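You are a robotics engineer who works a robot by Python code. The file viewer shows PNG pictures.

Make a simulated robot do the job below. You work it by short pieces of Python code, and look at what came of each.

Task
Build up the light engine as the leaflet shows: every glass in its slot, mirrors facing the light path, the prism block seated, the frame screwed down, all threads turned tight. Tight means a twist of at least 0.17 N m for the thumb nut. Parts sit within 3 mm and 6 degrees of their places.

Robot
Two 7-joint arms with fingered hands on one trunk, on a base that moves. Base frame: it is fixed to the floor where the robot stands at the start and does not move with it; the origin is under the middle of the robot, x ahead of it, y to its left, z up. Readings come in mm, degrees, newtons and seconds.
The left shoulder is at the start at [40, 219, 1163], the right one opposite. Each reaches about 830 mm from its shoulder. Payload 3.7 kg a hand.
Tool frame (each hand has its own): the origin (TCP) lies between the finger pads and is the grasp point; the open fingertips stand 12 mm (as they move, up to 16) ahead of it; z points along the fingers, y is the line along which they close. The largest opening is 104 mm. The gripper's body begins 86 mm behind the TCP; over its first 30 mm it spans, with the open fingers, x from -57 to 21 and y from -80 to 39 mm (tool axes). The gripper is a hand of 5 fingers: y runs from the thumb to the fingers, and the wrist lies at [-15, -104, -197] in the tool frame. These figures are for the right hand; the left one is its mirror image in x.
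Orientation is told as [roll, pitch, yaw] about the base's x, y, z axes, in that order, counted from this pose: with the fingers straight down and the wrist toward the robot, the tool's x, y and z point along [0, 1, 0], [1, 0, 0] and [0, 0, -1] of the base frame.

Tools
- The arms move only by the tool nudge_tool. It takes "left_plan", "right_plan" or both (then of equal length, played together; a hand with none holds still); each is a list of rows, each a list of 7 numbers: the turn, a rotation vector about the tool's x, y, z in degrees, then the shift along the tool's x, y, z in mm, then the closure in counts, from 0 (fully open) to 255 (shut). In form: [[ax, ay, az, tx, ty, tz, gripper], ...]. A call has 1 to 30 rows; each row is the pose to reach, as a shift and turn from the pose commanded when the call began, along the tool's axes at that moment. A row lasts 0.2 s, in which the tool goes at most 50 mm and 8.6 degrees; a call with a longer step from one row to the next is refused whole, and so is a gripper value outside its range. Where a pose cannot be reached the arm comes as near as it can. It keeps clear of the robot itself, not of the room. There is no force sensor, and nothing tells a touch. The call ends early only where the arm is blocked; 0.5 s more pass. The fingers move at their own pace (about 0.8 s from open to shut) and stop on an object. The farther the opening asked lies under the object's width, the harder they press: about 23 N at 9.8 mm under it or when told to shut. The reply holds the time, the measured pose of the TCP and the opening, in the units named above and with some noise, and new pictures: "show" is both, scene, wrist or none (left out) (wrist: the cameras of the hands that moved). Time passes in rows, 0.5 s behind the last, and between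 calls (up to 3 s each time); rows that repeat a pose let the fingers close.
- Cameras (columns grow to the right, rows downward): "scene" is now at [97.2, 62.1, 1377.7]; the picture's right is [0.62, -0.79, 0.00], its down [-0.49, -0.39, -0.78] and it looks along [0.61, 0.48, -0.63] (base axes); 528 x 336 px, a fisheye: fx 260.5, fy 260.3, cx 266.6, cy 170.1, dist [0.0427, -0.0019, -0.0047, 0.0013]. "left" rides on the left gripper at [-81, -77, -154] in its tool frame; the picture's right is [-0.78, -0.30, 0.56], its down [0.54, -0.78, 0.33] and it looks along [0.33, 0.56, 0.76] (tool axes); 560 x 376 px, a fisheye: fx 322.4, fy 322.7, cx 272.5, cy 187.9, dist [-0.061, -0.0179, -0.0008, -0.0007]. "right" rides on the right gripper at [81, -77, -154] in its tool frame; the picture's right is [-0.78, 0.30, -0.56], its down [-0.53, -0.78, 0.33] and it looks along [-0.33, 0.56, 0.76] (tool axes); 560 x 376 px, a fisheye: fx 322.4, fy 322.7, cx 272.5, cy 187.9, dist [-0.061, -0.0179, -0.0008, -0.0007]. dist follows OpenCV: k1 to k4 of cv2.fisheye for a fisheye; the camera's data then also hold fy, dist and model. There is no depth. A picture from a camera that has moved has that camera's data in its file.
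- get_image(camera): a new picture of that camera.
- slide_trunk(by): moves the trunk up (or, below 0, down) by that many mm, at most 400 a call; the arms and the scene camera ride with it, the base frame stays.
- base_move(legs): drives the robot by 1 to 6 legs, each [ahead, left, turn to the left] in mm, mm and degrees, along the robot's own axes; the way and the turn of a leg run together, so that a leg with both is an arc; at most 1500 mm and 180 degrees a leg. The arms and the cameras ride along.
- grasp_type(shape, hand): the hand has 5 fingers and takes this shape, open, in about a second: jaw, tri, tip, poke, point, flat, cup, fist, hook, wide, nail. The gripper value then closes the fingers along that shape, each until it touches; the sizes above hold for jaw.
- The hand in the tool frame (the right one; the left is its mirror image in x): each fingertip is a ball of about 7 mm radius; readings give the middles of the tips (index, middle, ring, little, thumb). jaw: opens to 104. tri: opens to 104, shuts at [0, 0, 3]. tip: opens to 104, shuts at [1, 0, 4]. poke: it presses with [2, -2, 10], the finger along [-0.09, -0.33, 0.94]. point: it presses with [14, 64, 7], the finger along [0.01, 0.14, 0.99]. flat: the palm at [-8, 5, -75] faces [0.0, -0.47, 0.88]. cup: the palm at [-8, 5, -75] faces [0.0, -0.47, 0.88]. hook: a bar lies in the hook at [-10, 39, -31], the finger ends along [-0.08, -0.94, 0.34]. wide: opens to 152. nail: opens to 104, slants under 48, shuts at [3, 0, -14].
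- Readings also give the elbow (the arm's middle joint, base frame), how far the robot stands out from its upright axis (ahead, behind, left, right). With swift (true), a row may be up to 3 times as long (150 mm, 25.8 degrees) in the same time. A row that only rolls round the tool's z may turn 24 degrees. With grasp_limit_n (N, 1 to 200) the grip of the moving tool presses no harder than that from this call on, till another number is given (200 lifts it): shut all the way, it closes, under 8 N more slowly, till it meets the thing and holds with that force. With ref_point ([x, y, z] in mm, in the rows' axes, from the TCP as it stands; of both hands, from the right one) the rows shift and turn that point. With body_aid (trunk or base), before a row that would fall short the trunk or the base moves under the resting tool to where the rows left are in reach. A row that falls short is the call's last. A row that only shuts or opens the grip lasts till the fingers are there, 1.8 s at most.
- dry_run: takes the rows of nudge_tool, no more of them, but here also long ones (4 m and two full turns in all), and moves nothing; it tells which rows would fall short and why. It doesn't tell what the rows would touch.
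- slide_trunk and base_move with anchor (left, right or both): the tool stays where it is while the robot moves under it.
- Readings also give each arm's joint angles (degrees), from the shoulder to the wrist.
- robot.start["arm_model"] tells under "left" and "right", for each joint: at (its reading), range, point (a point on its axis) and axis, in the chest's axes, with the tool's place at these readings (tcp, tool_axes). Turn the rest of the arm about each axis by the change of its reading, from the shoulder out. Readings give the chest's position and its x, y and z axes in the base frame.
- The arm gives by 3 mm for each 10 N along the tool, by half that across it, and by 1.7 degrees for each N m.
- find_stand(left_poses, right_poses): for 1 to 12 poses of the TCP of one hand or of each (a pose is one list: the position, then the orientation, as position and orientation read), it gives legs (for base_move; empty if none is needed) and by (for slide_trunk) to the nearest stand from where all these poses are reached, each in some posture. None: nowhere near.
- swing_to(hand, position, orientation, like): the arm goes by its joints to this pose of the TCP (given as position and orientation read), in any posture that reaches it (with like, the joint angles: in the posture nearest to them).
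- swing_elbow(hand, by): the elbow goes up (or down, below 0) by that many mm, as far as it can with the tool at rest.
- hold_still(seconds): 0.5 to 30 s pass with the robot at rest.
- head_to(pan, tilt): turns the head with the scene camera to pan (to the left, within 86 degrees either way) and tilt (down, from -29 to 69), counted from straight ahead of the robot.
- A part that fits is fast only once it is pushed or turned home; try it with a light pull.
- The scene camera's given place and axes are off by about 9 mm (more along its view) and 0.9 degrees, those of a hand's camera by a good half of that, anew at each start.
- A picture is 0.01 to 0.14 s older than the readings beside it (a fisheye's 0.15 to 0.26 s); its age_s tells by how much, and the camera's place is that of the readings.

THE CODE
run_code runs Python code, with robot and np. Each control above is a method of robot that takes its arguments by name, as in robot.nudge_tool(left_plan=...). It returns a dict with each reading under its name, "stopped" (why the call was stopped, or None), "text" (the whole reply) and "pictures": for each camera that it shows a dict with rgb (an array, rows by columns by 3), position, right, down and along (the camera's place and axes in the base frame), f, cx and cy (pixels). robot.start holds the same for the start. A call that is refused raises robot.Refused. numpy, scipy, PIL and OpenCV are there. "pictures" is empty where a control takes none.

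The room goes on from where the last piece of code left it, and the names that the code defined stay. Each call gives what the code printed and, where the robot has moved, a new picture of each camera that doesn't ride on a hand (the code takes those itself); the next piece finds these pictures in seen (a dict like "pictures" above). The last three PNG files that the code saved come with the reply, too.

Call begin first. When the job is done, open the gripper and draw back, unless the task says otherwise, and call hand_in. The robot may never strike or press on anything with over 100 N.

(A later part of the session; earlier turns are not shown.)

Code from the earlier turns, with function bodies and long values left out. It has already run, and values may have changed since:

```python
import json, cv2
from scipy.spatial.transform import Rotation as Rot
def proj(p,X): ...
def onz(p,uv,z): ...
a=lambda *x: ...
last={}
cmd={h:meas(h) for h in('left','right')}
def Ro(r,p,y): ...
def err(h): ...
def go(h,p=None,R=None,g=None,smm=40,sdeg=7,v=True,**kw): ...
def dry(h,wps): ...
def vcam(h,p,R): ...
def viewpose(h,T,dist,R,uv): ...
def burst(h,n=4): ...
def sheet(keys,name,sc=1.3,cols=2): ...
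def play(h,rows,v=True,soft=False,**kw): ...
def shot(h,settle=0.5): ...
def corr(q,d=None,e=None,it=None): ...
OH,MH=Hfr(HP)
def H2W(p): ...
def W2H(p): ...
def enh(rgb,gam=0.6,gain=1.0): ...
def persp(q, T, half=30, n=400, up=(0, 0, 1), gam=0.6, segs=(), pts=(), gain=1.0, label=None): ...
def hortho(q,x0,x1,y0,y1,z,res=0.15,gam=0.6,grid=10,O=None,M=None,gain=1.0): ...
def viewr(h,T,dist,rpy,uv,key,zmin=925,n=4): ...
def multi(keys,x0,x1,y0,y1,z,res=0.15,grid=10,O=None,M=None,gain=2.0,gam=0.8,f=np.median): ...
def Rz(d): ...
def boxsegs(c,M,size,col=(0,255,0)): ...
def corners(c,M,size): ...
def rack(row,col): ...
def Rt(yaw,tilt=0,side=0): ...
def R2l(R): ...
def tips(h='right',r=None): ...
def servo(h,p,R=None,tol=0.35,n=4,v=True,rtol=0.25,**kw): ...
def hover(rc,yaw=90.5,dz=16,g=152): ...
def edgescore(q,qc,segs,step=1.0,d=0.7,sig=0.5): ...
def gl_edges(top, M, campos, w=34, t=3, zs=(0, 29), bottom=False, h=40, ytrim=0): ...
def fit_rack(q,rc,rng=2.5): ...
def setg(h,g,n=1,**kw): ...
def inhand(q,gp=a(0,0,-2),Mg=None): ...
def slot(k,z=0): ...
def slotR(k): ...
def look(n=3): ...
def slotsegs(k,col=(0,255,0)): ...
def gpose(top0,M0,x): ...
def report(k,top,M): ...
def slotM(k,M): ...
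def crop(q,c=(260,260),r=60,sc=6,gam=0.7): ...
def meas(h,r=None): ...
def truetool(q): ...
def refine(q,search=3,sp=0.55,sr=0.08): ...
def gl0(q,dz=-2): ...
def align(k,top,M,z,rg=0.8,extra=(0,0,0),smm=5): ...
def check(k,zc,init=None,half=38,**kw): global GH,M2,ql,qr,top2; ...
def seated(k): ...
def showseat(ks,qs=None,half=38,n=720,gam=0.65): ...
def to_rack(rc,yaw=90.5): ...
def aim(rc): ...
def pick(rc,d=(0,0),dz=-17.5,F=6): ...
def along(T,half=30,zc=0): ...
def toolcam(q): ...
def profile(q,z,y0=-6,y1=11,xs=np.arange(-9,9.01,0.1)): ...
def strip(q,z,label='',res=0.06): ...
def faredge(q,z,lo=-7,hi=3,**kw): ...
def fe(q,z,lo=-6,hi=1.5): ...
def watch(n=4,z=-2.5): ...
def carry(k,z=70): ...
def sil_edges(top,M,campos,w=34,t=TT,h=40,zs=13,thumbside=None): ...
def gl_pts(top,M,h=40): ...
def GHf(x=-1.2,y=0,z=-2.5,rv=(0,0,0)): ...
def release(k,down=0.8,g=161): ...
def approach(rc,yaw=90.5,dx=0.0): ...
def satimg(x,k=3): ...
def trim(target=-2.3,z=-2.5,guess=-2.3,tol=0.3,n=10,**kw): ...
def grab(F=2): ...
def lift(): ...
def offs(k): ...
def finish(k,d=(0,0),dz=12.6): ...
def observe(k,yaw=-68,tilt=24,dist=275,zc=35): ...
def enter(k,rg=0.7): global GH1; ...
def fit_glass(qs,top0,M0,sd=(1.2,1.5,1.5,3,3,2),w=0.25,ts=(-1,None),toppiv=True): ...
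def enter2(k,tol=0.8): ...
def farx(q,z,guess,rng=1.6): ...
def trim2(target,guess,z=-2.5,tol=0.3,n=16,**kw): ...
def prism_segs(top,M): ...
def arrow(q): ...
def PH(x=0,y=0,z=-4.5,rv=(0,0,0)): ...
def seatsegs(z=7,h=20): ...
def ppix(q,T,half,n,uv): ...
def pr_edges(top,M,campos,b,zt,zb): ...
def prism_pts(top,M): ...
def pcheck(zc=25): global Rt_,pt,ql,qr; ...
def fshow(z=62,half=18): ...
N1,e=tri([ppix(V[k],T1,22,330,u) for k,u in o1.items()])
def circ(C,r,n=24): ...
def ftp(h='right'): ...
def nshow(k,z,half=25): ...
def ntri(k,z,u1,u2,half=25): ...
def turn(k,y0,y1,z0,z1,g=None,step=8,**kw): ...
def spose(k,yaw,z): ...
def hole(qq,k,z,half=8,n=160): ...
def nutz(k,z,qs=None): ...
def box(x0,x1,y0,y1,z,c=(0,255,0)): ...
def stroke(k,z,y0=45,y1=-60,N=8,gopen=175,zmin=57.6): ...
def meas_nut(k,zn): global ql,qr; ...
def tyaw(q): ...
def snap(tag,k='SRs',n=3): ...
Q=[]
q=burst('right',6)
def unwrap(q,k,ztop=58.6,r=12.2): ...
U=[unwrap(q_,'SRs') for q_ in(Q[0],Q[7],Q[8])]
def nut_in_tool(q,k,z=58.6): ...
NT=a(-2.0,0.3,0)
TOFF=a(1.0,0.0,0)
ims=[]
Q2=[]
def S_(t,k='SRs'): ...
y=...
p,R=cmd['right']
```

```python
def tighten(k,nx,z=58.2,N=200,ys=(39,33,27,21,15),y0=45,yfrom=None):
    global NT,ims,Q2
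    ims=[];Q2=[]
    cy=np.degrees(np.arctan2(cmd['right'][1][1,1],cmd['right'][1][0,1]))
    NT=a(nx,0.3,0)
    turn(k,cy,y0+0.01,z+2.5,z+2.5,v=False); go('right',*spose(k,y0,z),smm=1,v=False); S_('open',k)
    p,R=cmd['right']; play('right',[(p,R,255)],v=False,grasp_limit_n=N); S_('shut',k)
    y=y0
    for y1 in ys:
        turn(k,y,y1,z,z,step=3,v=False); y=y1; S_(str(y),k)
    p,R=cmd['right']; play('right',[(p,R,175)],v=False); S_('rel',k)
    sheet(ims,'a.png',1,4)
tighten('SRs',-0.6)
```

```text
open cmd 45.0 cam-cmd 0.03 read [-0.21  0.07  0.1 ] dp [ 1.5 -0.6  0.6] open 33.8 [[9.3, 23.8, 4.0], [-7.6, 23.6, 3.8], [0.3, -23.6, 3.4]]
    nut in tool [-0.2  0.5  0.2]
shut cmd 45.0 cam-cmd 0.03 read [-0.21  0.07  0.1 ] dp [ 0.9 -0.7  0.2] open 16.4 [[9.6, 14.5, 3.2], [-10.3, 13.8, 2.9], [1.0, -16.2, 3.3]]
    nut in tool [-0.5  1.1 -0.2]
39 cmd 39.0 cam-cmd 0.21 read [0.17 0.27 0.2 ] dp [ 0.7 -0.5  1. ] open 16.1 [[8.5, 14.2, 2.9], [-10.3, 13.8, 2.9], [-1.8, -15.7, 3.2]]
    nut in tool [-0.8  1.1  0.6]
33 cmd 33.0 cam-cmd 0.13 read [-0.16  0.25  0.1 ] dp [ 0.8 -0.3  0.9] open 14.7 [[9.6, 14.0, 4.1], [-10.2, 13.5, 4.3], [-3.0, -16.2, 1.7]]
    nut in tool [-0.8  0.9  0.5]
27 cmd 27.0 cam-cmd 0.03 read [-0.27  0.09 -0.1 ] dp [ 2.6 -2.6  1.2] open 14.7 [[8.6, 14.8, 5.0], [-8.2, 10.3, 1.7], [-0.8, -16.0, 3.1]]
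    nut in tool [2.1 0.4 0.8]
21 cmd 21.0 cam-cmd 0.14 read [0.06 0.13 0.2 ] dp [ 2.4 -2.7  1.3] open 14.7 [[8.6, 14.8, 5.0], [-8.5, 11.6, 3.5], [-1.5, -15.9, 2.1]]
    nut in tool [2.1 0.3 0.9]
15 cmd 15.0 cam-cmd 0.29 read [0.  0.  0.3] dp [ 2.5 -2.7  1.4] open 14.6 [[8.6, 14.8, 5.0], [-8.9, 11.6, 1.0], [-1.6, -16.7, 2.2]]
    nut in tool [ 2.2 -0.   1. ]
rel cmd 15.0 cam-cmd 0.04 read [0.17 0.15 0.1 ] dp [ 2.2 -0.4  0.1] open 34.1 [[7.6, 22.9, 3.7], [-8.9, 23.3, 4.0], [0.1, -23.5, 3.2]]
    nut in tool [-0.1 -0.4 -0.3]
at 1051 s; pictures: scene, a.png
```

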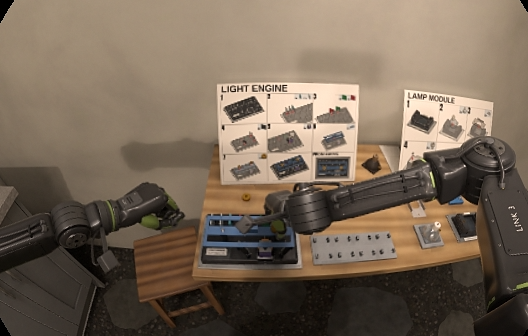

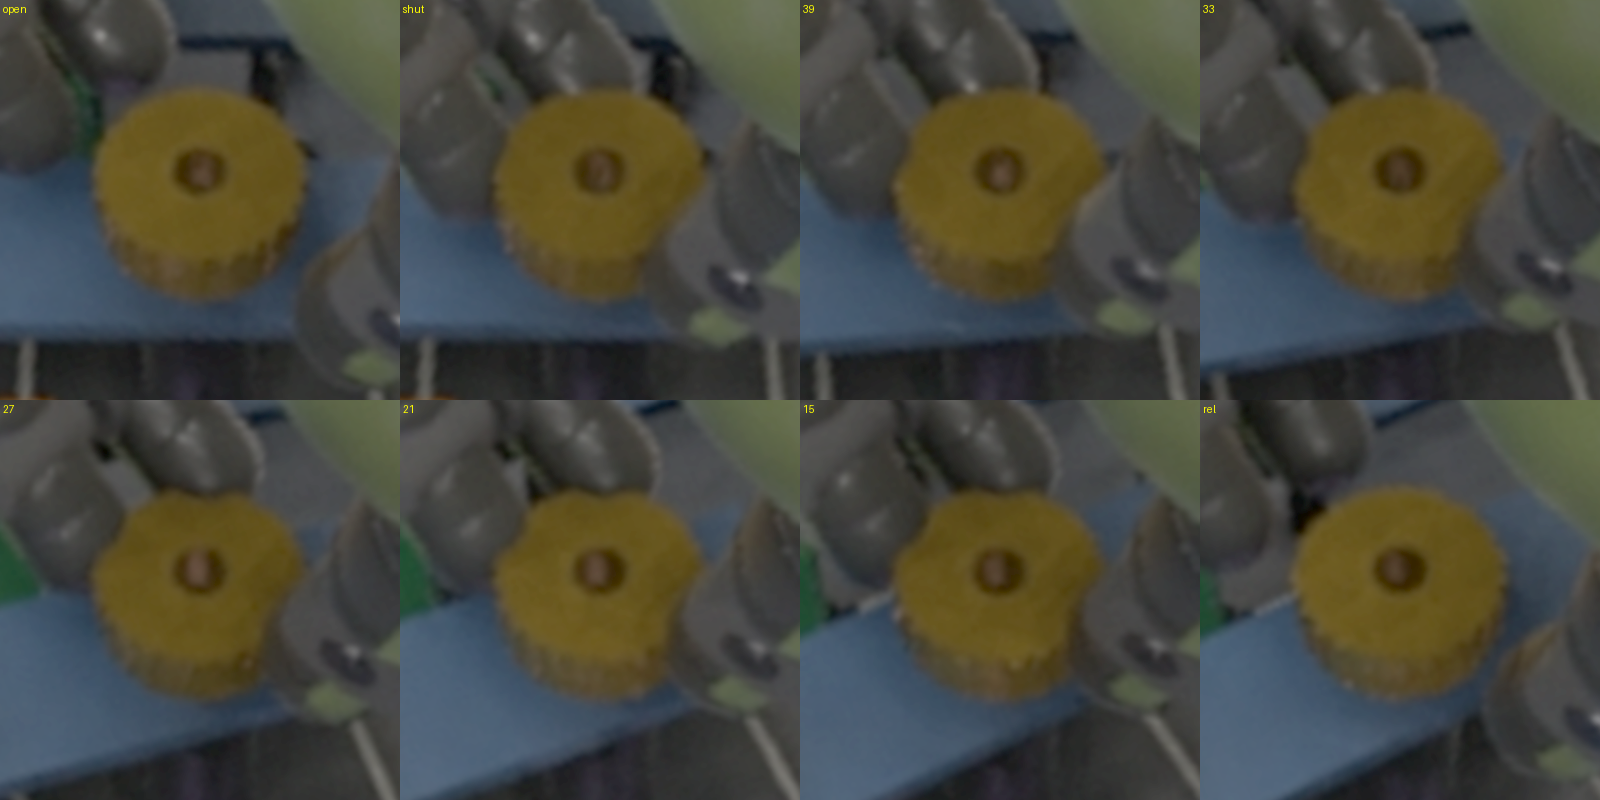

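```python
def unwrap2(q,k,ztop=58.6,r=12.2,a0=-100,a1=100):
    # azimuth relative to camera direction
    qc=corr(q); h=hole(q,k,ztop); C=onz(h[0],h[1],OH[2]+ztop); d=qc['position']-C; az0=np.arctan2(d[1],d[0])
    az=az0+np.radians(np.arange(a0,a1,0.25))
    rr=np.arange(10.5,r,0.1); zz=np.arange(0,9,0.15)
    P=np.concatenate([C+np.stack([np.outer(rr,np.cos(az)),np.outer(rr,np.sin(az)),0*np.outer(rr,az)],-1), C+np.stack([np.outer(zz*0+r,np.cos(az)),np.outer(zz*0+r,np.sin(az)),-np.outer(zz,az*0+1)],-1)])
    uv=proj(qc,P).astype(np.float32); return cv2.remap(q['rgb'].astype(np.float32),uv[...,0],uv[...,1],cv2.INTER_LANCZOS4),np.degrees(az0)
o=[]
for q_ in Q2:
    u,az0=unwrap2(q_,'SRs'); g=u[...,0]-u[...,2]; g=g-cv2.GaussianBlur(g,(0,0),sigmaX=25,sigmaY=0.1)
    g2=u.sum(-1)/3; g2=g2-cv2.GaussianBlur(g2,(0,0),sigmaX=25,sigmaY=0.1)
    o.append(np.clip(128+np.repeat(np.hstack([g,g2*1.5])[...,None],3,-1)*9,0,255).astype(np.uint8)); print(round(az0,1))
sheet(o,'a.png',1,1)
sheet([enh(cv2.resize(q_['rgb'][215:280,222:287],None,fx=6,fy=6,interpolation=cv2.INTER_LANCZOS4),0.8,2.0) for q_ in Q2],'b.png',1,4)
```

```text
179.7
179.8
174.2
167.9
162.4
156.9
151.0
149.6
at 1051 s; pictures: a.png, b.png
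```

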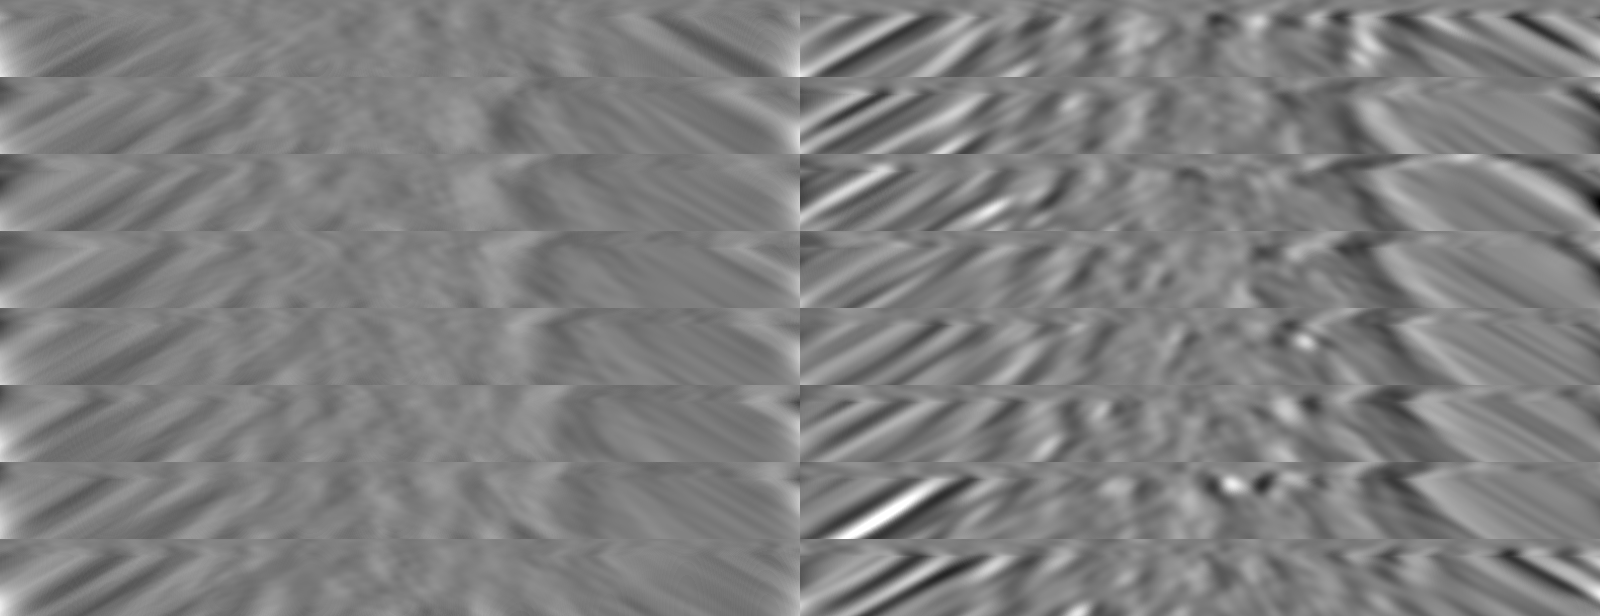

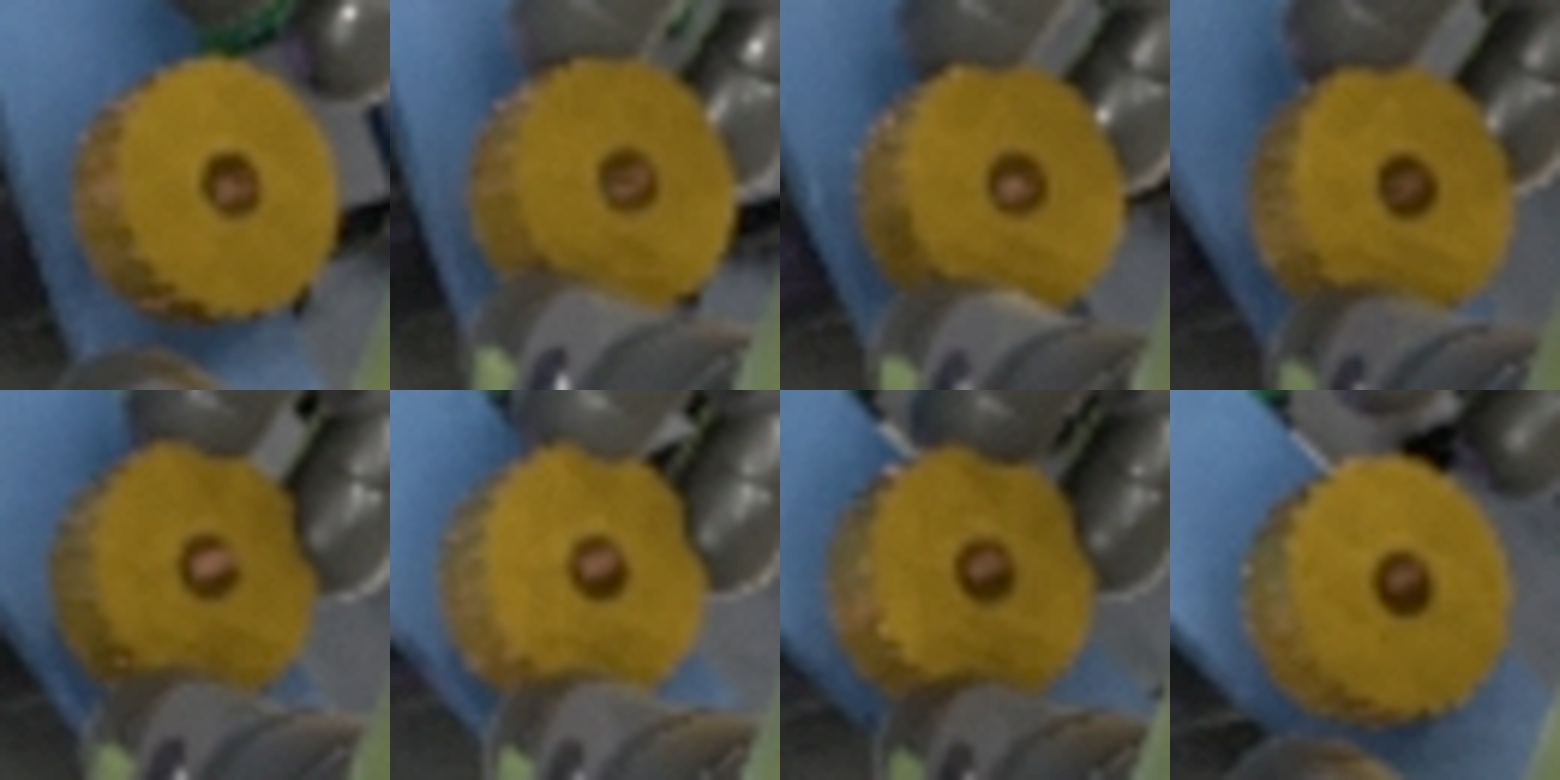

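```python
NT=a(-1.0,0.3,0)
turn('SRs',15,30,60,60,v=False); go('right',*spose('SRs',30,57.2),smm=1,v=False)
ims=[];Q2=[]; S_('open')
p,R=cmd['right']; play('right',[(p,R,255)],v=False,grasp_limit_n=10); S_('shut')
for dz in(1.5,3,4.5,6,7.5):
    go('right',p+a(0,0,dz),R,smm=1,v=False); S_('up%.1f'%dz)
    if last['right_opening']<9: break
p,R=cmd['right']; play('right',[(p,R,175)],v=False); S_('rel')
sheet(ims,'a.png',1,4)
```

```text
open cmd 30.0 cam-cmd -0.15 read [-0.01  0.22 -0.1 ] dp [ 2.1 -0.2 -0.5] open 34.1 [[7.6, 22.9, 3.7], [-8.9, 23.3, 4.0], [0.1, -23.5, 3.2]]
    nut in tool [-0.6 -0.2 -1.9]
shut cmd 30.0 cam-cmd -0.37 read [-0.05  0.09 -0.4 ] dp [ 2.6 -1.5  0.2] open 18.6 [[9.5, 18.0, 5.4], [-9.7, 13.2, 3.1], [0.1, -18.3, 3.2]]
    nut in tool [ 0.8 -0.  -1.2]
up1.5 cmd 30.0 cam-cmd -0.46 read [-0.14  0.04 -0.5 ] dp [ 2.8 -2.  -1.3] open 18.2 [[8.8, 18.3, 3.8], [-7.7, 12.8, 4.0], [0.1, -18.3, 3.2]]
    nut in tool [ 1.3 -0.  -1.2]
up3.0 cmd 30.0 cam-cmd -0.47 read [-0.37  0.25 -0.5 ] dp [ 2.7 -2.1 -2.2] open 16.6 [[7.8, 17.7, 4.7], [-9.0, 12.8, 4.1], [-0.2, -16.8, 3.6]]
    nut in tool [ 1.4  0.2 -0.6]
up4.5 cmd 30.0 cam-cmd -0.23 read [-0.05  0.09 -0.3 ] dp [ 2.2 -1.7 -2.3] open 14.6 [[9.2, 16.7, 3.4], [-9.1, 13.2, 4.6], [-0.2, -16.8, 3.6]]
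    nut in tool [0.8 0.4 0.8]
up6.0 cmd 30.0 cam-cmd -0.2 read [-0.1   0.17 -0.3 ] dp [ 2.5 -1.3 -2.7] open 14.5 [[9.1, 14.4, 4.1], [-9.1, 13.2, 4.6], [-1.0, -18.5, 3.3]]
    nut in tool [0.6 0.  1.9]
up7.5 cmd 30.0 cam-cmd -0.23 read [-0.1   0.17 -0.3 ] dp [ 2.3 -1.4 -3. ] open 13.9 [[9.1, 14.4, 4.1], [-9.1, 13.2, 4.6], [-0.5, -16.8, 2.6]]
    nut in tool [0.5 0.2 3.1]
rel cmd 30.0 cam-cmd -0.14 read [-0.15  0.26 -0.2 ] dp [ 1.8 -0.3  0. ] open 30.8 [[9.5, 23.1, 4.4], [-9.3, 22.7, 4.0], [0.3, -24.8, 2.5]]
    nut in tool [-0.7  0.1  6.1]
at 1062 s; pictures: scene, a.png
```

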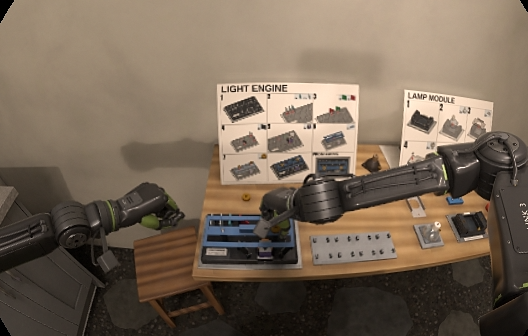

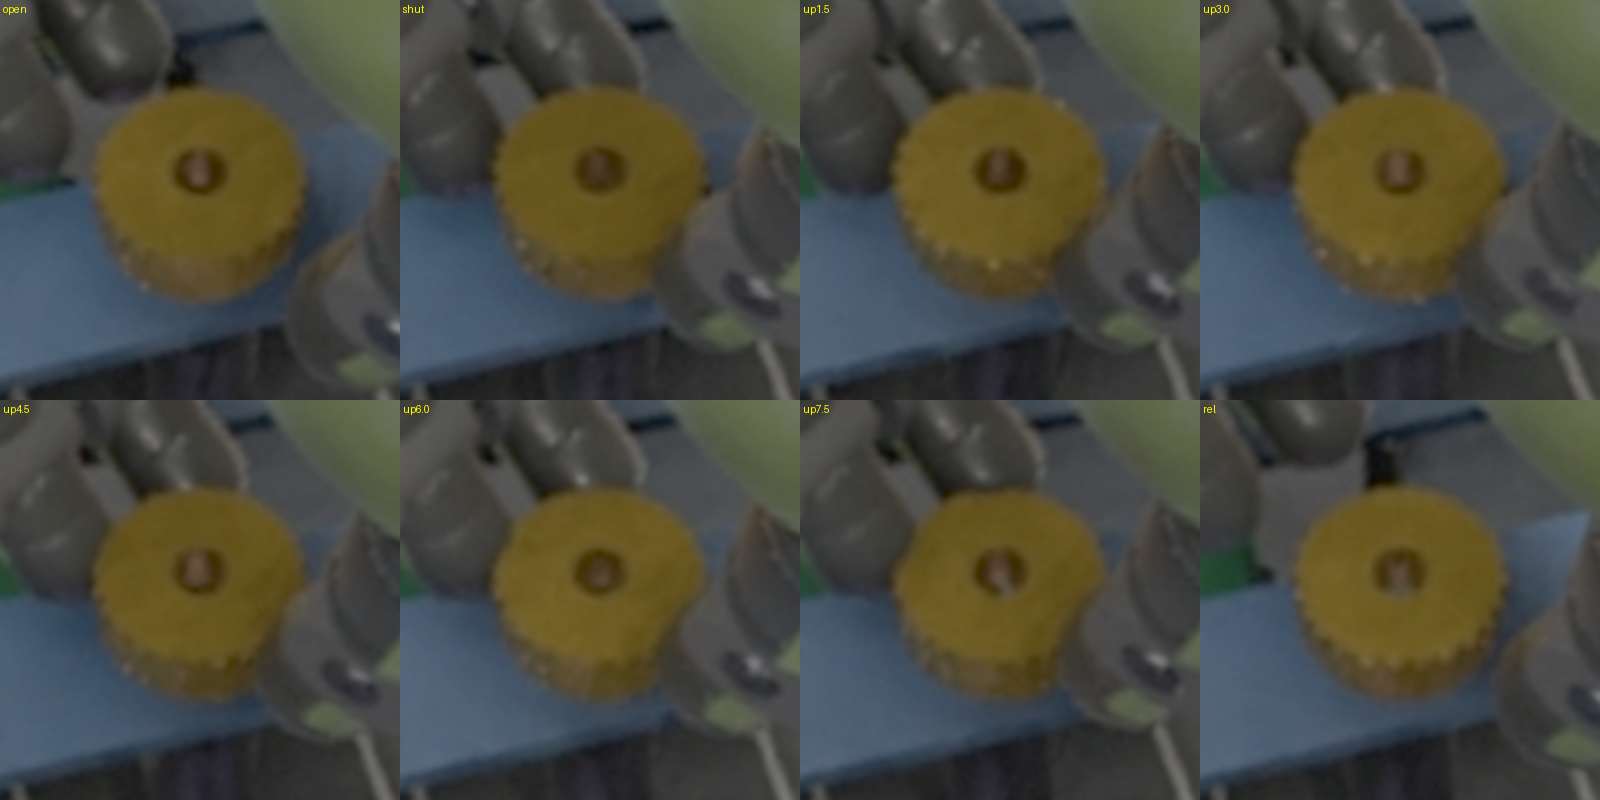

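```python
def cyaw(): return np.degrees(np.arctan2(cmd['right'][1][1,1],cmd['right'][1][0,1]))
def reltool(q1,q0):
    p1,R1=truetool(q1); p0,R0=truetool(q0)
    return (p1-p0)@R0, Rot.from_matrix(R0.T@R1).as_rotvec(degrees=True)
def snapq(n=2):
    q=burst('right',n); refine(q); return q
TR=[]
def trial(k,nx,tw=16,z=57.0,y0=45,N=200,ny=0.3,dzp=0):
    global NT
    NT=a(nx,ny,0)
    turn(k,cyaw(),y0+0.01,z+3,z+3,v=False); go('right',*spose(k,y0,z),smm=1.5,v=False)
    p,R=cmd['right']; play('right',[(p,R,255)],v=False,grasp_limit_n=N)
    turn(k,y0,y0-tw,z,z+dzp,step=3,v=False); q1=snapq(); f=np.array(last['right_fingertips'])[[0,1,4]]; e1=err('right')[1][2]; o=last['right_opening']
    p,R=cmd['right']; play('right',[(p,R,175)],v=False); q0=snapq(); e0=err('right')[1][2]
    dp,dr=reltool(q1,q0); TR.append((k,nx,tw,dp,dr,q1,q0))
    print('nx',nx,'tw',tw,'dp',dp.round(2),'drot',dr.round(2),'lag cam',round(tyaw(q1)-tyaw(q0),2),'lag read',round(e1-e0,2),'nut',nut_in_tool(q1,k),'open',o,f.round(1).tolist())
    return persp(q1,slot(k,53),24,400,gam=0.6,label=str((nx,tw)))
ims=[trial('SRs',nx) for nx in(-1.5,-2.0,-2.5,-3.0)]
sheet(ims,'a.png',1,4)
```

```text
nx -1.5 tw 16 dp [ 1.42 -0.92 -0.51] drot [-0.04  0.13 -0.3 ] lag cam 0.3 lag read 0.3 nut [-2.3  0.7 -1. ] open 12.7 [[10.1, 12.4, 3.0], [-11.4, 13.7, 4.2], [-3.2, -16.3, 1.9]]
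nx -2.0 tw 16 dp [ 4.    0.51 -3.06] drot [-0.26  0.28 -0.71] lag cam 0.71 lag read 0.6 nut [-5.6 -0.7 -0.8] open 11.3 [[8.0, 4.2, 3.2], [-10.3, 10.7, 2.7], [10.2, -0.2, -2.6]]
nx -2.5 tw 16 dp [-2.79  0.    2.  ] drot [-0.2  -0.14  0.21] lag cam -0.21 lag read -0.2 nut [ 1.3  0.4 -3.2] open 19.6 [[8.0, 17.5, 2.3], [-9.0, 12.0, 2.8], [2.3, -17.2, 1.9]]
nx -3.0 tw 16 dp [ 2.38  0.16 -0.16] drot [-0.13  0.17 -0.29] lag cam 0.29 lag read 0.4 nut [-4.8 -0.1 -0.9] open 15.4 [[8.9, 10.4, 2.9], [-10.0, 15.4, 5.0], [-0.5, -17.0, 1.8]]
at 1092 s; pictures: scene, a.png
```

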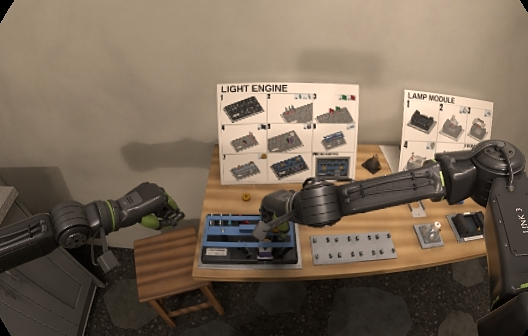

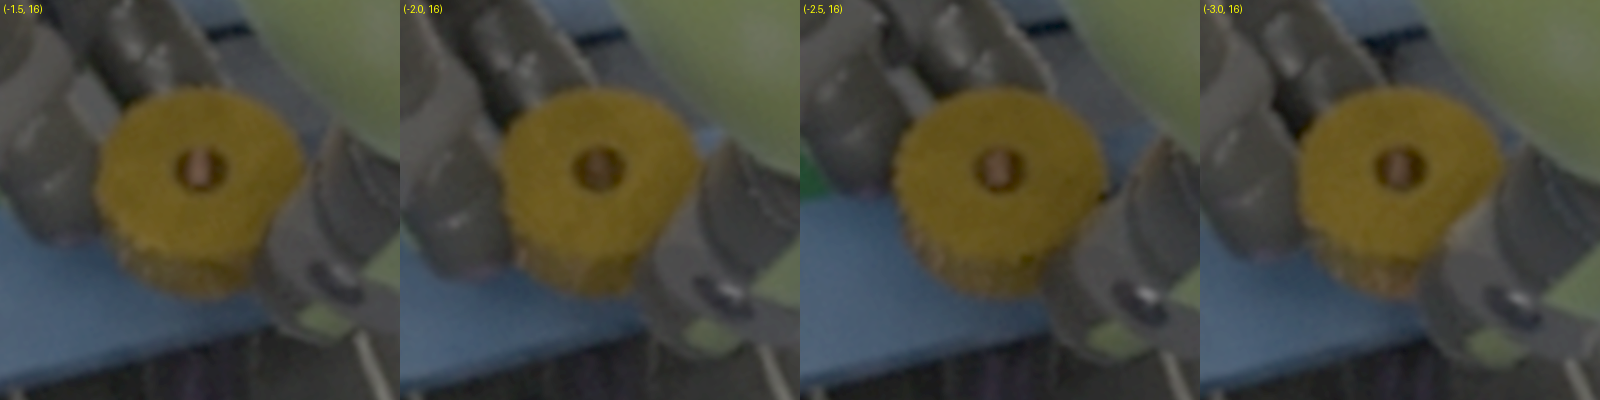

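```python
def npose(k,yaw,z,nx,ny):
    R=Ro(0,0,yaw); return slot(k,z)-R@a(nx,ny,0)-TOFF,R
turn('SRs',cyaw(),20,60,60,v=False)
go('right',*npose('SRs',20,78,0,0),smm=6,v=False)
CALP=[]
def push(nx0,nx1,ny,g0,g1,yaw=20,z=59.5):
    go('right',*npose('SRs',yaw,78,nx0,ny),g=g0,smm=10,v=False); go('right',*npose('SRs',yaw,z,nx0,ny),smm=6,v=False)
    go('right',*npose('SRs',yaw,z,nx1,ny),smm=1.5,v=False); q1=snapq(); f=np.array(last['right_fingertips'])[[0,1,4]]
    p,R=cmd['right']; play('right',[(p,R,g1)],v=False); q0=snapq()
    dp,dr=reltool(q1,q0); CALP.append((ny,dp,dr)); print('ny',ny,'dp',dp.round(2),'drot',dr.round(2),'lag',round(tyaw(q1)-tyaw(q0),2),'nut',nut_in_tool(q1,'SRs'),f.round(1).tolist())
    go('right',*npose('SRs',yaw,78,nx1+2,ny),smm=6,v=False)
    return persp(q1,slot('SRs',53),35,400,gam=0.6)
ims=[push(32,25.5,23,175,110), push(23,14.5,-24,175,110)]
sheet(ims,'a.png',1,4)
```

```text
ny 23 dp [-0.27 -0.02  0.11] drot [-0.01 -0.    0.05] lag -0.05 nut [25.9 22.5  1.3] [[8.2, 23.3, 4.2], [-8.7, 23.2, 4.1], [-0.3, -24.0, 3.7]]
ny -24 dp [-0.8   0.28 -0.02] drot [-0.02 -0.03 -0.08] lag 0.08 nut [ 15.7 -24.4   0.8] [[8.4, 23.8, 3.7], [-9.5, 22.4, 3.7], [-0.6, -24.7, 3.2]]
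at 1109 s; pictures: scene, a.png
```

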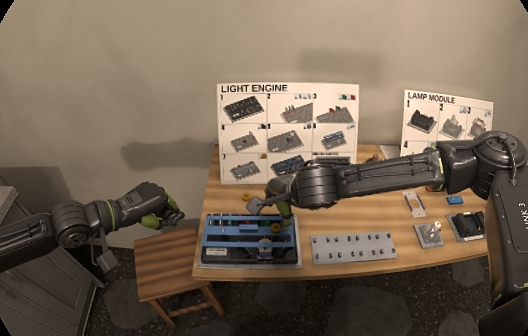

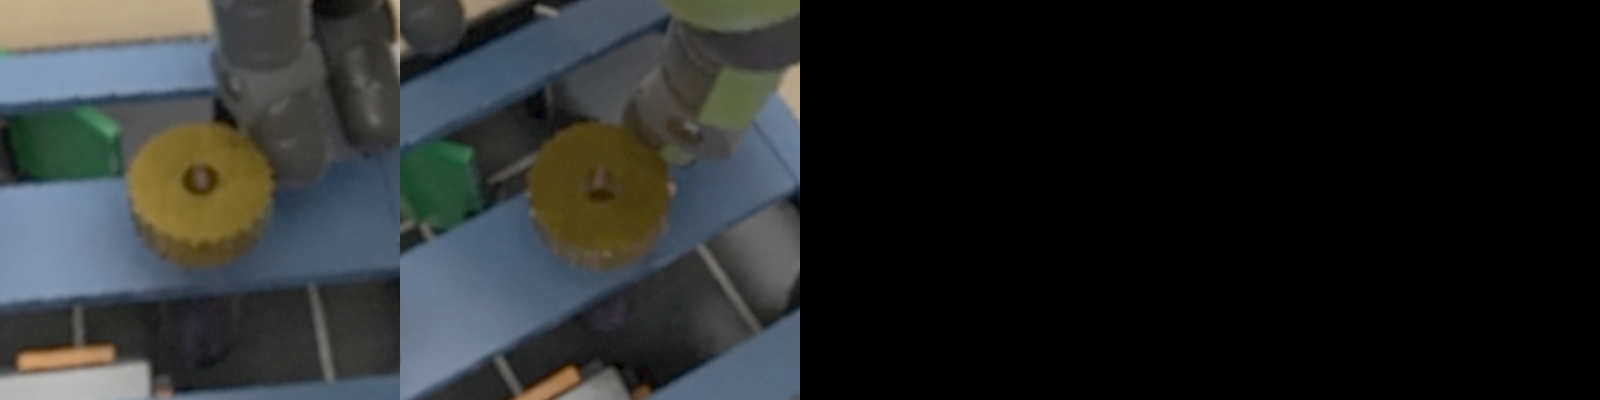

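```python
ims=[push(30,22,23,175,110), push(21,11.5,-24,175,110)]
sheet(ims,'a.png',1,4)
```

```text
ny 23 dp [-2.78 -0.3   0.05] drot [-0.05 -0.03  0.28] lag -0.28 nut [24.8 23.1  1.3] [[8.4, 23.3, 4.3], [-8.1, 22.7, 3.8], [0.5, -23.7, 3.2]]
ny -24 dp [-3.11  0.8  -0.23] drot [-0.03  0.1   0.01] lag -0.01 nut [ 14.6 -24.8   1.1] [[7.7, 24.4, 3.6], [-7.7, 24.5, 4.1], [-2.0, -25.4, 3.4]]
at 1125 s; pictures: scene, a.png
```

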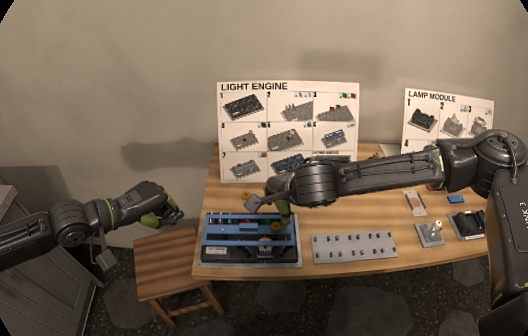

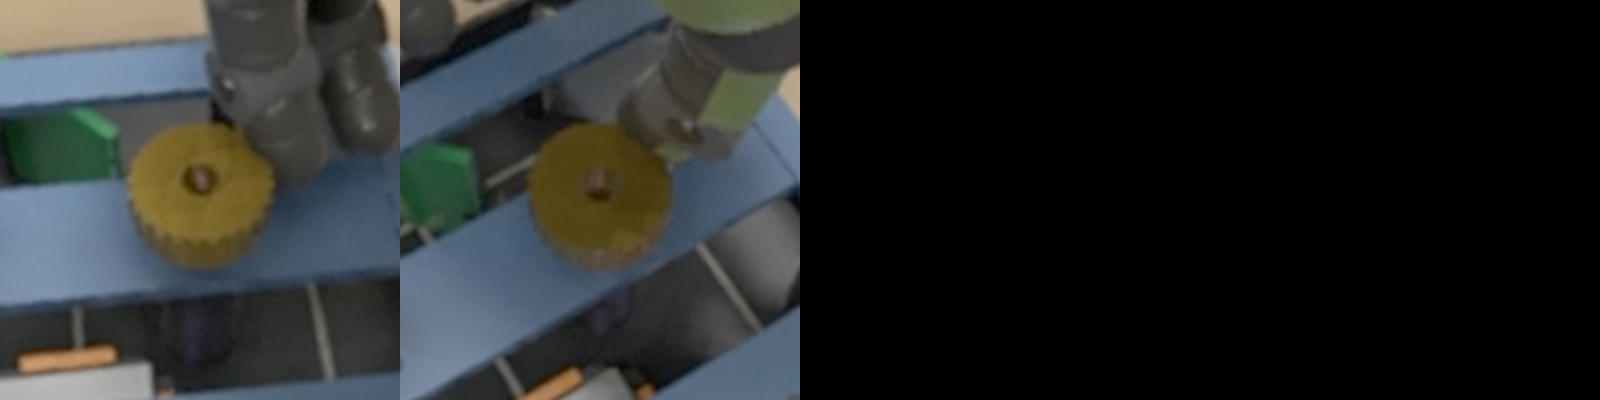

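```python
def trial2(k,nx,tw=30,z=58.0,y0=40,N=200,ny=0.3,step=7.5,nsnap=3):
    global NT
    NT=a(nx,ny,0)
    go('right',*spose(k,cyaw(),max(z+3,cmd['right'][0][2]-OH[2])),smm=8,v=False)
    turn(k,cyaw(),y0+0.01,z+3,z+3,v=False) if abs(cyaw()-y0)>1 else None
    go('right',*spose(k,y0,z+3),smm=5,v=False); go('right',*spose(k,y0,z),smm=1.5,v=False)
    p,R=cmd['right']; play('right',[(p,R,255)],v=False,grasp_limit_n=N)
    turn(k,y0,y0-tw,z,z,step=step,v=False)
    qs=[]
    for i in range(nsnap):
        q=shot('right',0 if i==0 else 0.7); refine(q); qs.append(q)
    f=np.array(last['right_fingertips'])[[0,1,4]]; o=last['right_opening']
    p,R=cmd['right']; play('right',[(p,R,175)],v=False); q0=snapq()
    for q1 in qs:
        dp,dr=reltool(q1,q0); lag=tyaw(q1)-tyaw(q0); print('  dp',dp.round(2),'lag',round(lag,2),'pure',round(lag-0.052*dp[0],2))
    print('nx',nx,'nut',nut_in_tool(q1,k),'open',o,f.round(1).tolist())
    return persp(q1,slot(k,53),24,400,gam=0.6,label=str((nx,tw)))
go('right',None,None,g=175,v=False)
ims=[trial2('SRs',-1.5),trial2('SRs',-2.0)]
sheet(ims,'a.png',1,4)
```

```text
dp [ 0.52  0.   -0.76] lag 0.35 pure 0.32
  dp [ 0.17 -0.1  -0.55] lag 0.31 pure 0.3
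  dp [-0.16 -0.17 -0.6 ] lag 0.34 pure 0.35
nx -1.5 nut [-0.9  0.2 -0.3] open 12.3 [[8.6, 13.4, 4.2], [-9.0, 13.2, 3.1], [-0.5, -16.9, 3.3]]
  dp [-1.23  0.01 -0.21] lag 0.55 pure 0.61
  dp [-1.84 -0.35 -0.02] lag 0.08 pure 0.17
  dp [-1.1  -0.34 -0.1 ] lag 0.22 pure 0.28
nx -2.0 nut [-0.7  0.  -0.6] open 13.5 [[8.9, 12.4, 4.1], [-10.6, 13.2, 2.6], [1.6, -16.7, 3.0]]
at 1144 s; pictures: scene, a.png
```

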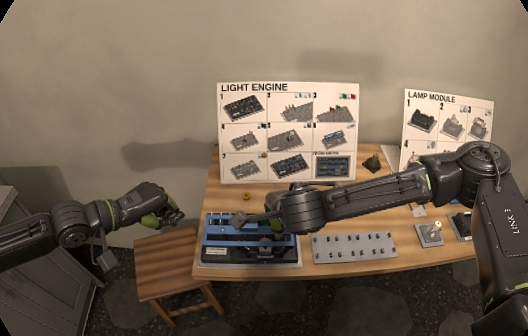

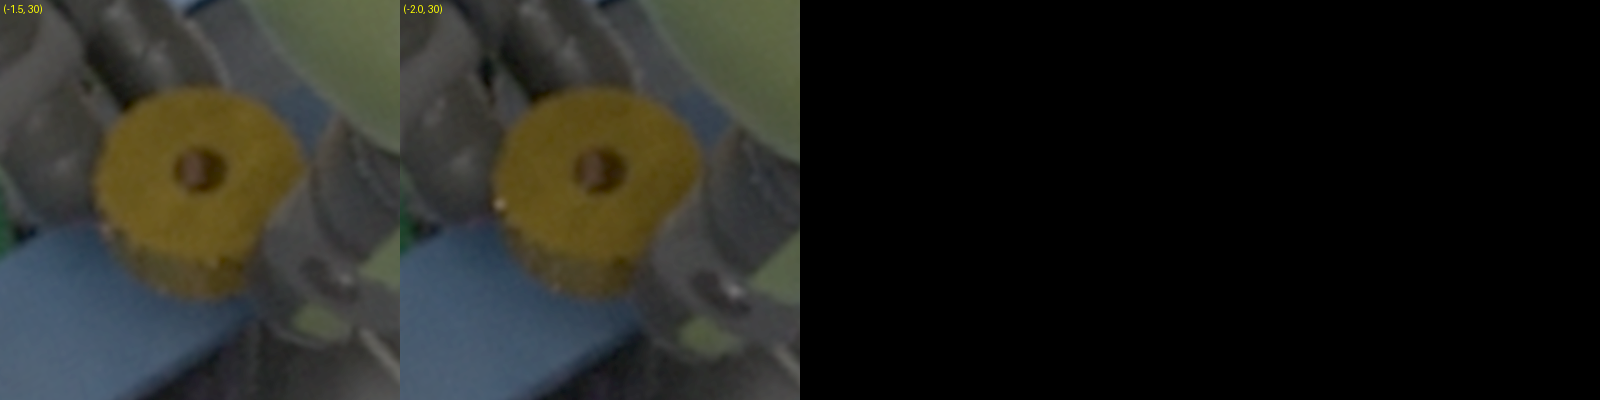

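```python
p,R=cmd['right']; go('right',p+a(0,0,25),R,smm=6,v=False); go('right',p+a(10,0,75),Ro(0,0,50),smm=25)
for yaw,tilt,dist in((-45,26,380),(-60,30,380),(-55,35,390),(-45,35,400)):
    R=Rt(yaw,tilt); p=viewpose('left',slot('SLs',55),dist,R,(400,200)); c=vcam('left',p,R)
    print(yaw,tilt,p,c['position'],p+R@a(15,-104,-197),dry('left',[(p,R)]).split('\n')[0])
SLp=slot('SLs',62)
print(dry('right',[(SLp+a(0,0,40),Ro(0,0,55))]+[(SLp,Ro(0,0,y)) for y in np.linspace(55,-45,5)]).split('\n')[0])
print(dry('right',[(N1+a(0,0,100),Ro(0,0,90)),(N1,Ro(0,0,90))]).split('\n')[0])
for y in (55,0,-45):
    R=Ro(0,0,y); print(y,SLp+R@a(81,-77,-154),SLp+R@a(-15,-104,-197))
```

```text
right p [627.4  530.79 992.23] o [ 0.   0.3 50.2] err [1.56 0.15 1.41] [-0.23  0.19  0.2 ] open 32.8 q [ 100   33 -111  110   70  -41   38] elb [ 476.  174. 1276.] t 1146.5
-45 26 [ 564.35  809.63 1062.67] [ 410.8   847.9  1168.96] [ 447.8   947.4  1194.14] every row is in reach
-60 30 [ 600.65  826.62 1052.2 ] [ 458.69  909.46 1148.77] [ 519.35  997.42 1170.8 ] every row is in reach
-55 35 [ 574.27  840.75 1043.66] [ 421.12  917.36 1127.43] [ 472.88 1011.7  1145.38] every row is in reach
-45 35 [ 536.86  836.37 1049.17] [ 372.73  885.22 1132.93] [ 407.33  987.12 1150.89] every row is in reach
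every row is in reach
right hand would fall short: row 2 (row 2: joint 4 at its end (1 is at the shoulder); short by 13.0 mm and 0.0 degrees; the last pose is in reach with the trunk moved by -50.0 mm; with body_aid the robot looks for a place from which the rows are in reach)
55 [ 505.79  640.11 1073.81] [ 568.95  562.93 1116.81]
0 [ 539.31  737.72 1073.81] [ 512.31  641.72 1116.81]
-45 [ 619.14  768.45 1073.81] [ 532.16  719.66 1116.81]
at 1147 s; pictures: scene
```

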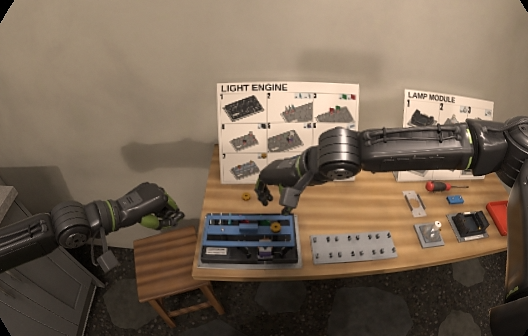

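```python
R=Rt(-55,40); p=viewpose('left',slot('SLs',55),420,R,(400,200)); print(p,dry('left',[(p,R)]).split('\n')[0])
go('left',p,R)
for y in(75,60,45,30): print(y,dry('right',[(N1+a(0,0,100),Ro(0,0,y)),(N1-a(0,0,3),Ro(0,0,y))]).split('\n')[0][:120])
ql=burst('left',3); print(refine(ql)); sheet([ql['rgb']],'b.png',1.5,1)
```

```text
[ 552.32  870.7  1042.19] every row is in reach
left p [ 550.74  871.68 1042.88] o [  0.1 -40.2 -55. ] err [-1.58  0.98  0.7 ] [-0.12 -0.18  0.06] open 95.9 q [-25  56  32 111 128 -58 -66] elb [ 155. 1042. 1075.] t 1150.0
75 every row is in reach
60 every row is in reach
45 every row is in reach
30 every row is in reach
few lines 2
None
at 1151 s; pictures: scene, b.png
```

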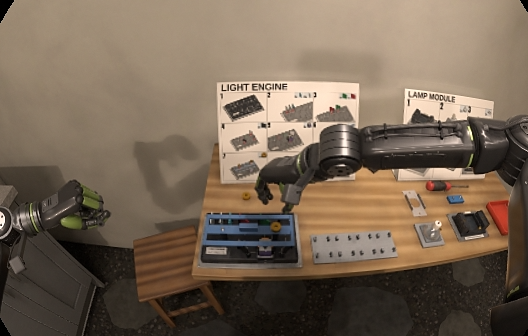

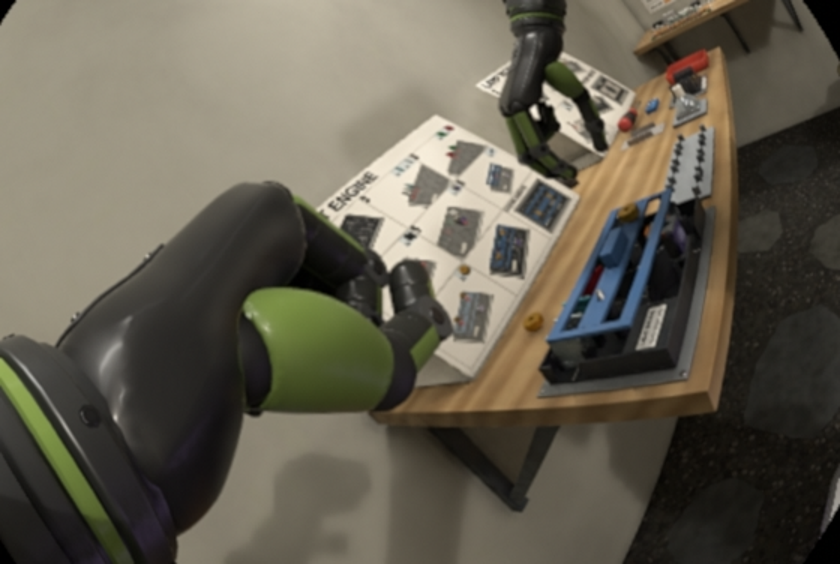

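```python
R=Ro(0,0,60); P=a(N1[0],N1[1],864.6)-R@a(-0.3,0.5,0)-a(0.5,0.3,0)
go('right',P+a(0,0,125),R,g=160); go('right',P+a(0,0,25),R,smm=20)
qr=burst('right',3); print(refine(qr)); ql=burst('left',3)
pt,Rt_=truetool(qr); print(pt-cmd['right'][0],(N1-pt)@Rt_)
sheet([qr['rgb'],ql['rgb']],'b.png',1.5,1)
sheet([persp(qr,N1+a(0,0,10),45,500,gam=0.8,segs=circ(N1,12.3)+[(N1,N1+a(0,0,30))])],'a.png',1,1)
```

```text
right p [759.28 605.92 990.93] o [ 0.1  0.  59.9] err [ 2.29 -1.26  1.33] [ 0.05  0.09 -0.1 ] open 38.0 q [  92   11 -101   63  104  -44  -12] elb [ 523.  293. 1232.] t 1151.9
right p [757.92 607.39 890.33] o [ 0.   0.1 59.9] err [0.93 0.2  0.73] [-0.09  0.05 -0.1 ] open 38.0 q [  81    8 -103   56  101  -37  -17] elb [ 519.  308. 1170.] t 1153.4
(array([-0.24,  0.61,  0.58, -0.06,  0.  ,  0.03]), array([ 0,  0,  0, 11, 12]), 32)
[ 1.56 -0.41 -0.87] [ 0.96  0.6  24.83]
at 1154 s; pictures: scene, b.png, a.png
```

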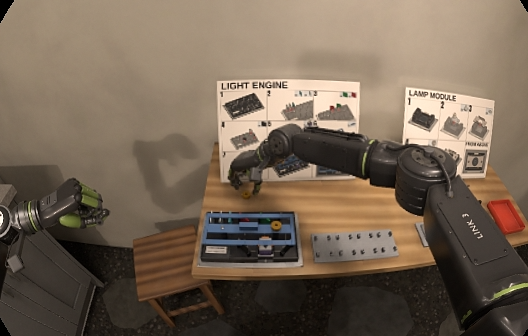

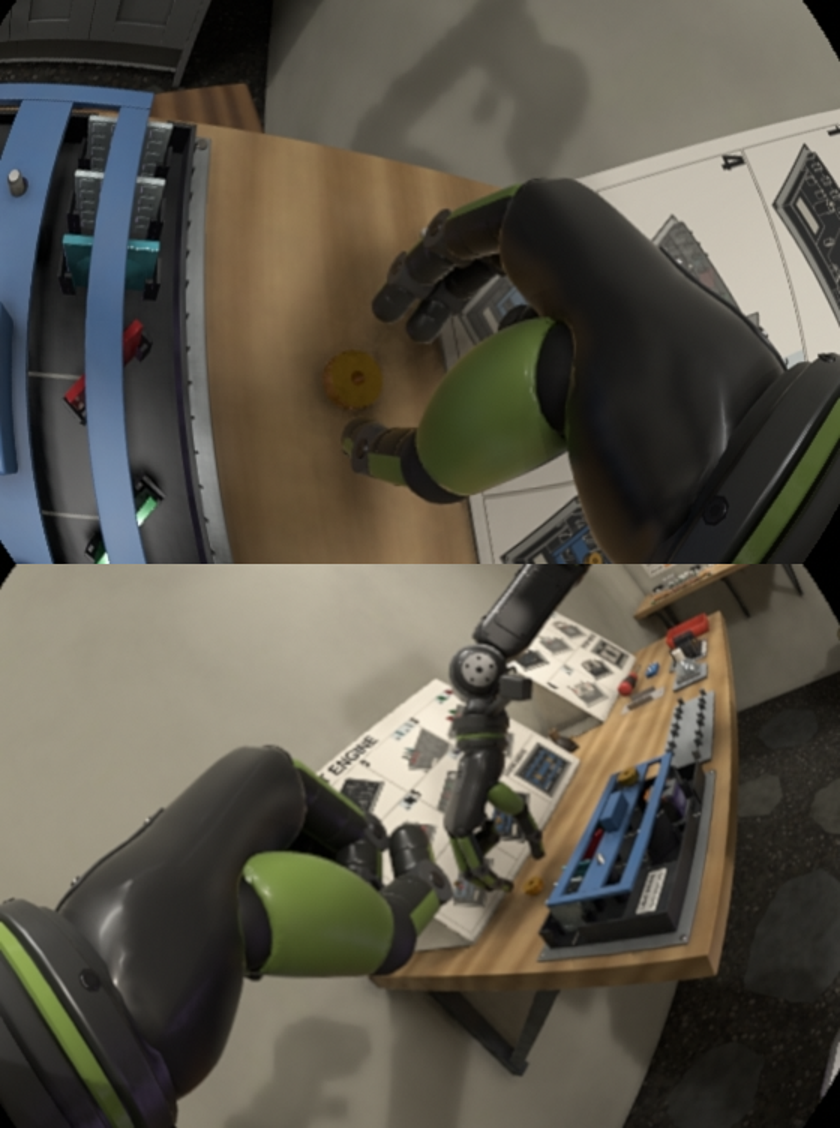

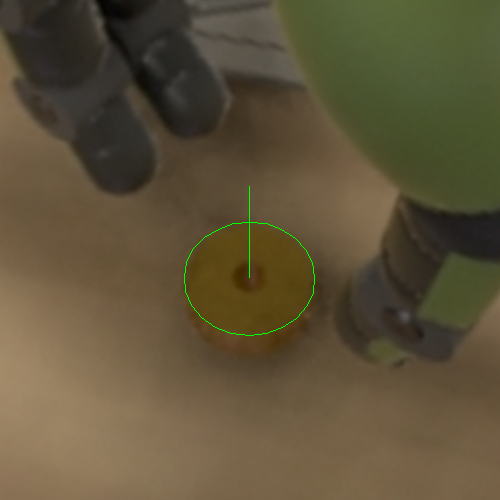

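```python
P=P+a(-0.9,0.6,0.7)
go('right',P+a(0,0,8),R,g=168,smm=8,v=False); go('right',P,R,smm=3)
qr=burst('right',2); refine(qr); pt,Rt_=truetool(qr); print(pt-cmd['right'][0],(N1-pt)@Rt_); ftp()
setg('right',255,1,grasp_limit_n=8); ftp()
qr=burst('right',3); refine(qr); pt,Rt_=truetool(qr)
ims=[persp(qr,N1,30,500,gam=0.7,segs=circ(N1,12.3))]
go('right',P+a(0,0,24),R,smm=8); ftp()
qr=burst('right',3); refine(qr); pt,Rt_=truetool(qr)
ims.append(persp(qr,pt,30,500,gam=0.7,segs=circ(pt,12.3))); sheet(ims,'a.png',1,2)
```

```text
right p [758.06 606.45 866.23] o [ 0.   0.  59.9] err [ 1.97 -1.33  0.93] [ 0.   0.  -0.1] open 35.8 q [  78    7 -102   53  101  -36  -20] elb [ 517.  315. 1155.] t 1156.6
[ 2.25 -0.74 -0.86] [0.66 0.45 0.53]
35.8 [[9.0, 24.2, 4.0], [-9.5, 24.8, 4.3], [-24.8, -7.4, -55.3], [-36.4, -9.2, -62.6], [0.4, -25.8, 3.3]]
open 15.9 [ 8.4 16.3  3.7] [  0.3 -17.8   2.8] [ 2.1  -1.16  0.73]
15.9 [[8.4, 16.3, 3.7], [-8.9, 16.1, 5.5], [-25.1, -7.0, -60.2], [-36.8, -7.5, -67.6], [0.3, -17.8, 2.8]]
right p [758.27 607.63 888.53] o [ 0.   0.1 59.9] err [ 2.18 -0.15 -0.77] [-0.09  0.05 -0.1 ] open 17.9 q [  80    8 -102   56  100  -38  -17] elb [ 520.  307. 1167.] t 1160.5
17.9 [[9.2, 17.2, 4.1], [-8.3, 15.2, 3.5], [-25.9, -4.2, -66.2], [-36.6, -6.6, -69.9], [-0.4, -15.0, 3.4]]
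at 1161 s; pictures: scene, a.png
```

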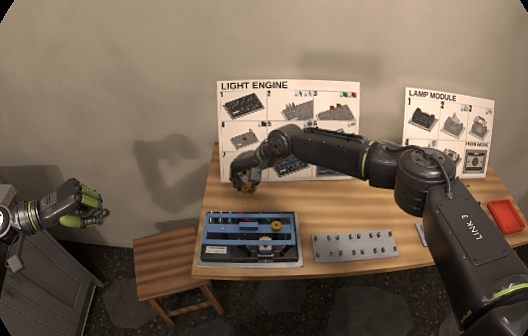

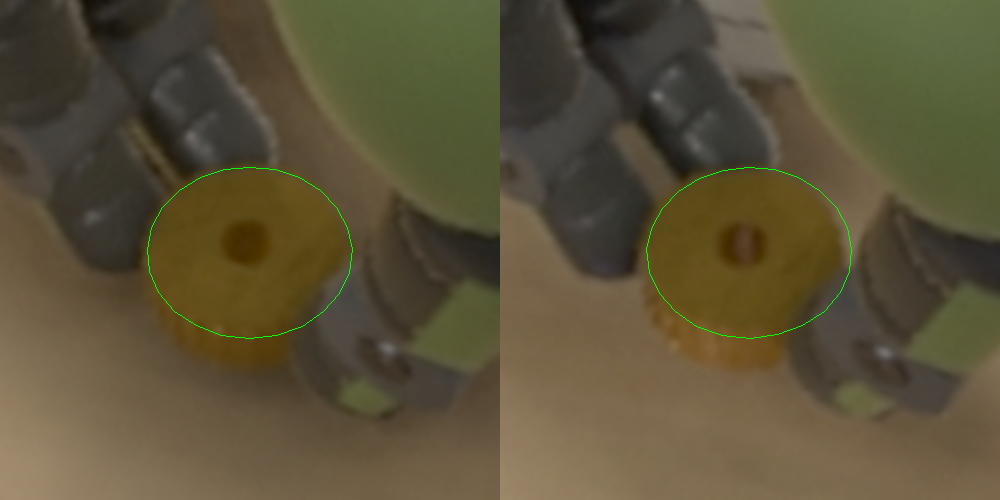

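```python
S=slot('SLs',53.5)
p,R=cmd['right']; go('right',a(p[0]-10,p[1],965),R,smm=25,v=False)
Rl=Rt(-48,30); pl=viewpose('left',slot('SLs',55),325,Rl,(400,200)); print(pl,dry('left',[(pl,Rl)]).split('\n')[0])
LFAR=cmd['left']; go('left',pl,Rl)
ql0=burst('left',4); print(refine(ql0))
R=Ro(0,0,50); P=S-R@a(0.6,0.9,0)-a(1.2,0,0)
go('right',P+a(0,0,55),R,smm=25,v=False); go('right',P+a(0,0,18),R,smm=10)
qr,ql=look(4); nshow('SLs',71); nutz('SLs',71); print(truetool(qr)[0]-cmd['right'][0])
sheet([persp(ql0,slot('SLs',50),14,500,gam=0.7,pts=[slot('SLs',53.5)],segs=[(slot('SLs',41),slot('SLs',60))]),cv2.resize(ql['rgb'],(745,500))[:,245:]],'b.png',1,2)
```

```text
[ 595.59  788.61 1018.04] every row is in reach
left p [ 594.76  789.39 1018.18] o [  0.1 -30.  -48.1] err [-0.83  0.78  0.14] [ 0.06 -0.06 -0.05] open 95.9 q [ -8  76  -3 123 106 -26 -38] elb [ 218. 1081. 1152.] t 1163.4
(array([ 0.22,  0.  , -0.05,  0.01,  0.05,  0.02]), array([0, 3, 0, 4, 7]), 34)
right p [616.43 656.22 930.03] o [ 0.   0.1 50. ] err [1.44 0.57 0.71] [-0.08  0.06 -0.  ] open 17.5 q [  93   10 -113   97   57  -41   57] elb [ 520.  291. 1243.] t 1166.8
few lines 11
R None 
L (array([ 0.16, -0.04,  0.06,  0.01,  0.05,  0.02]), array([0, 3, 0, 7, 7]), 41)
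nut z [(np.float64(72.06), np.float64(2.44)), (np.float64(71.12), np.float64(0.37))] tri [ 1.71 -1.23 69.7 ] tcp true z 71.32 cmd 71.5
[ 1.08 -0.82 -0.18]
at 1168 s; pictures: scene, a.png, b.png
```

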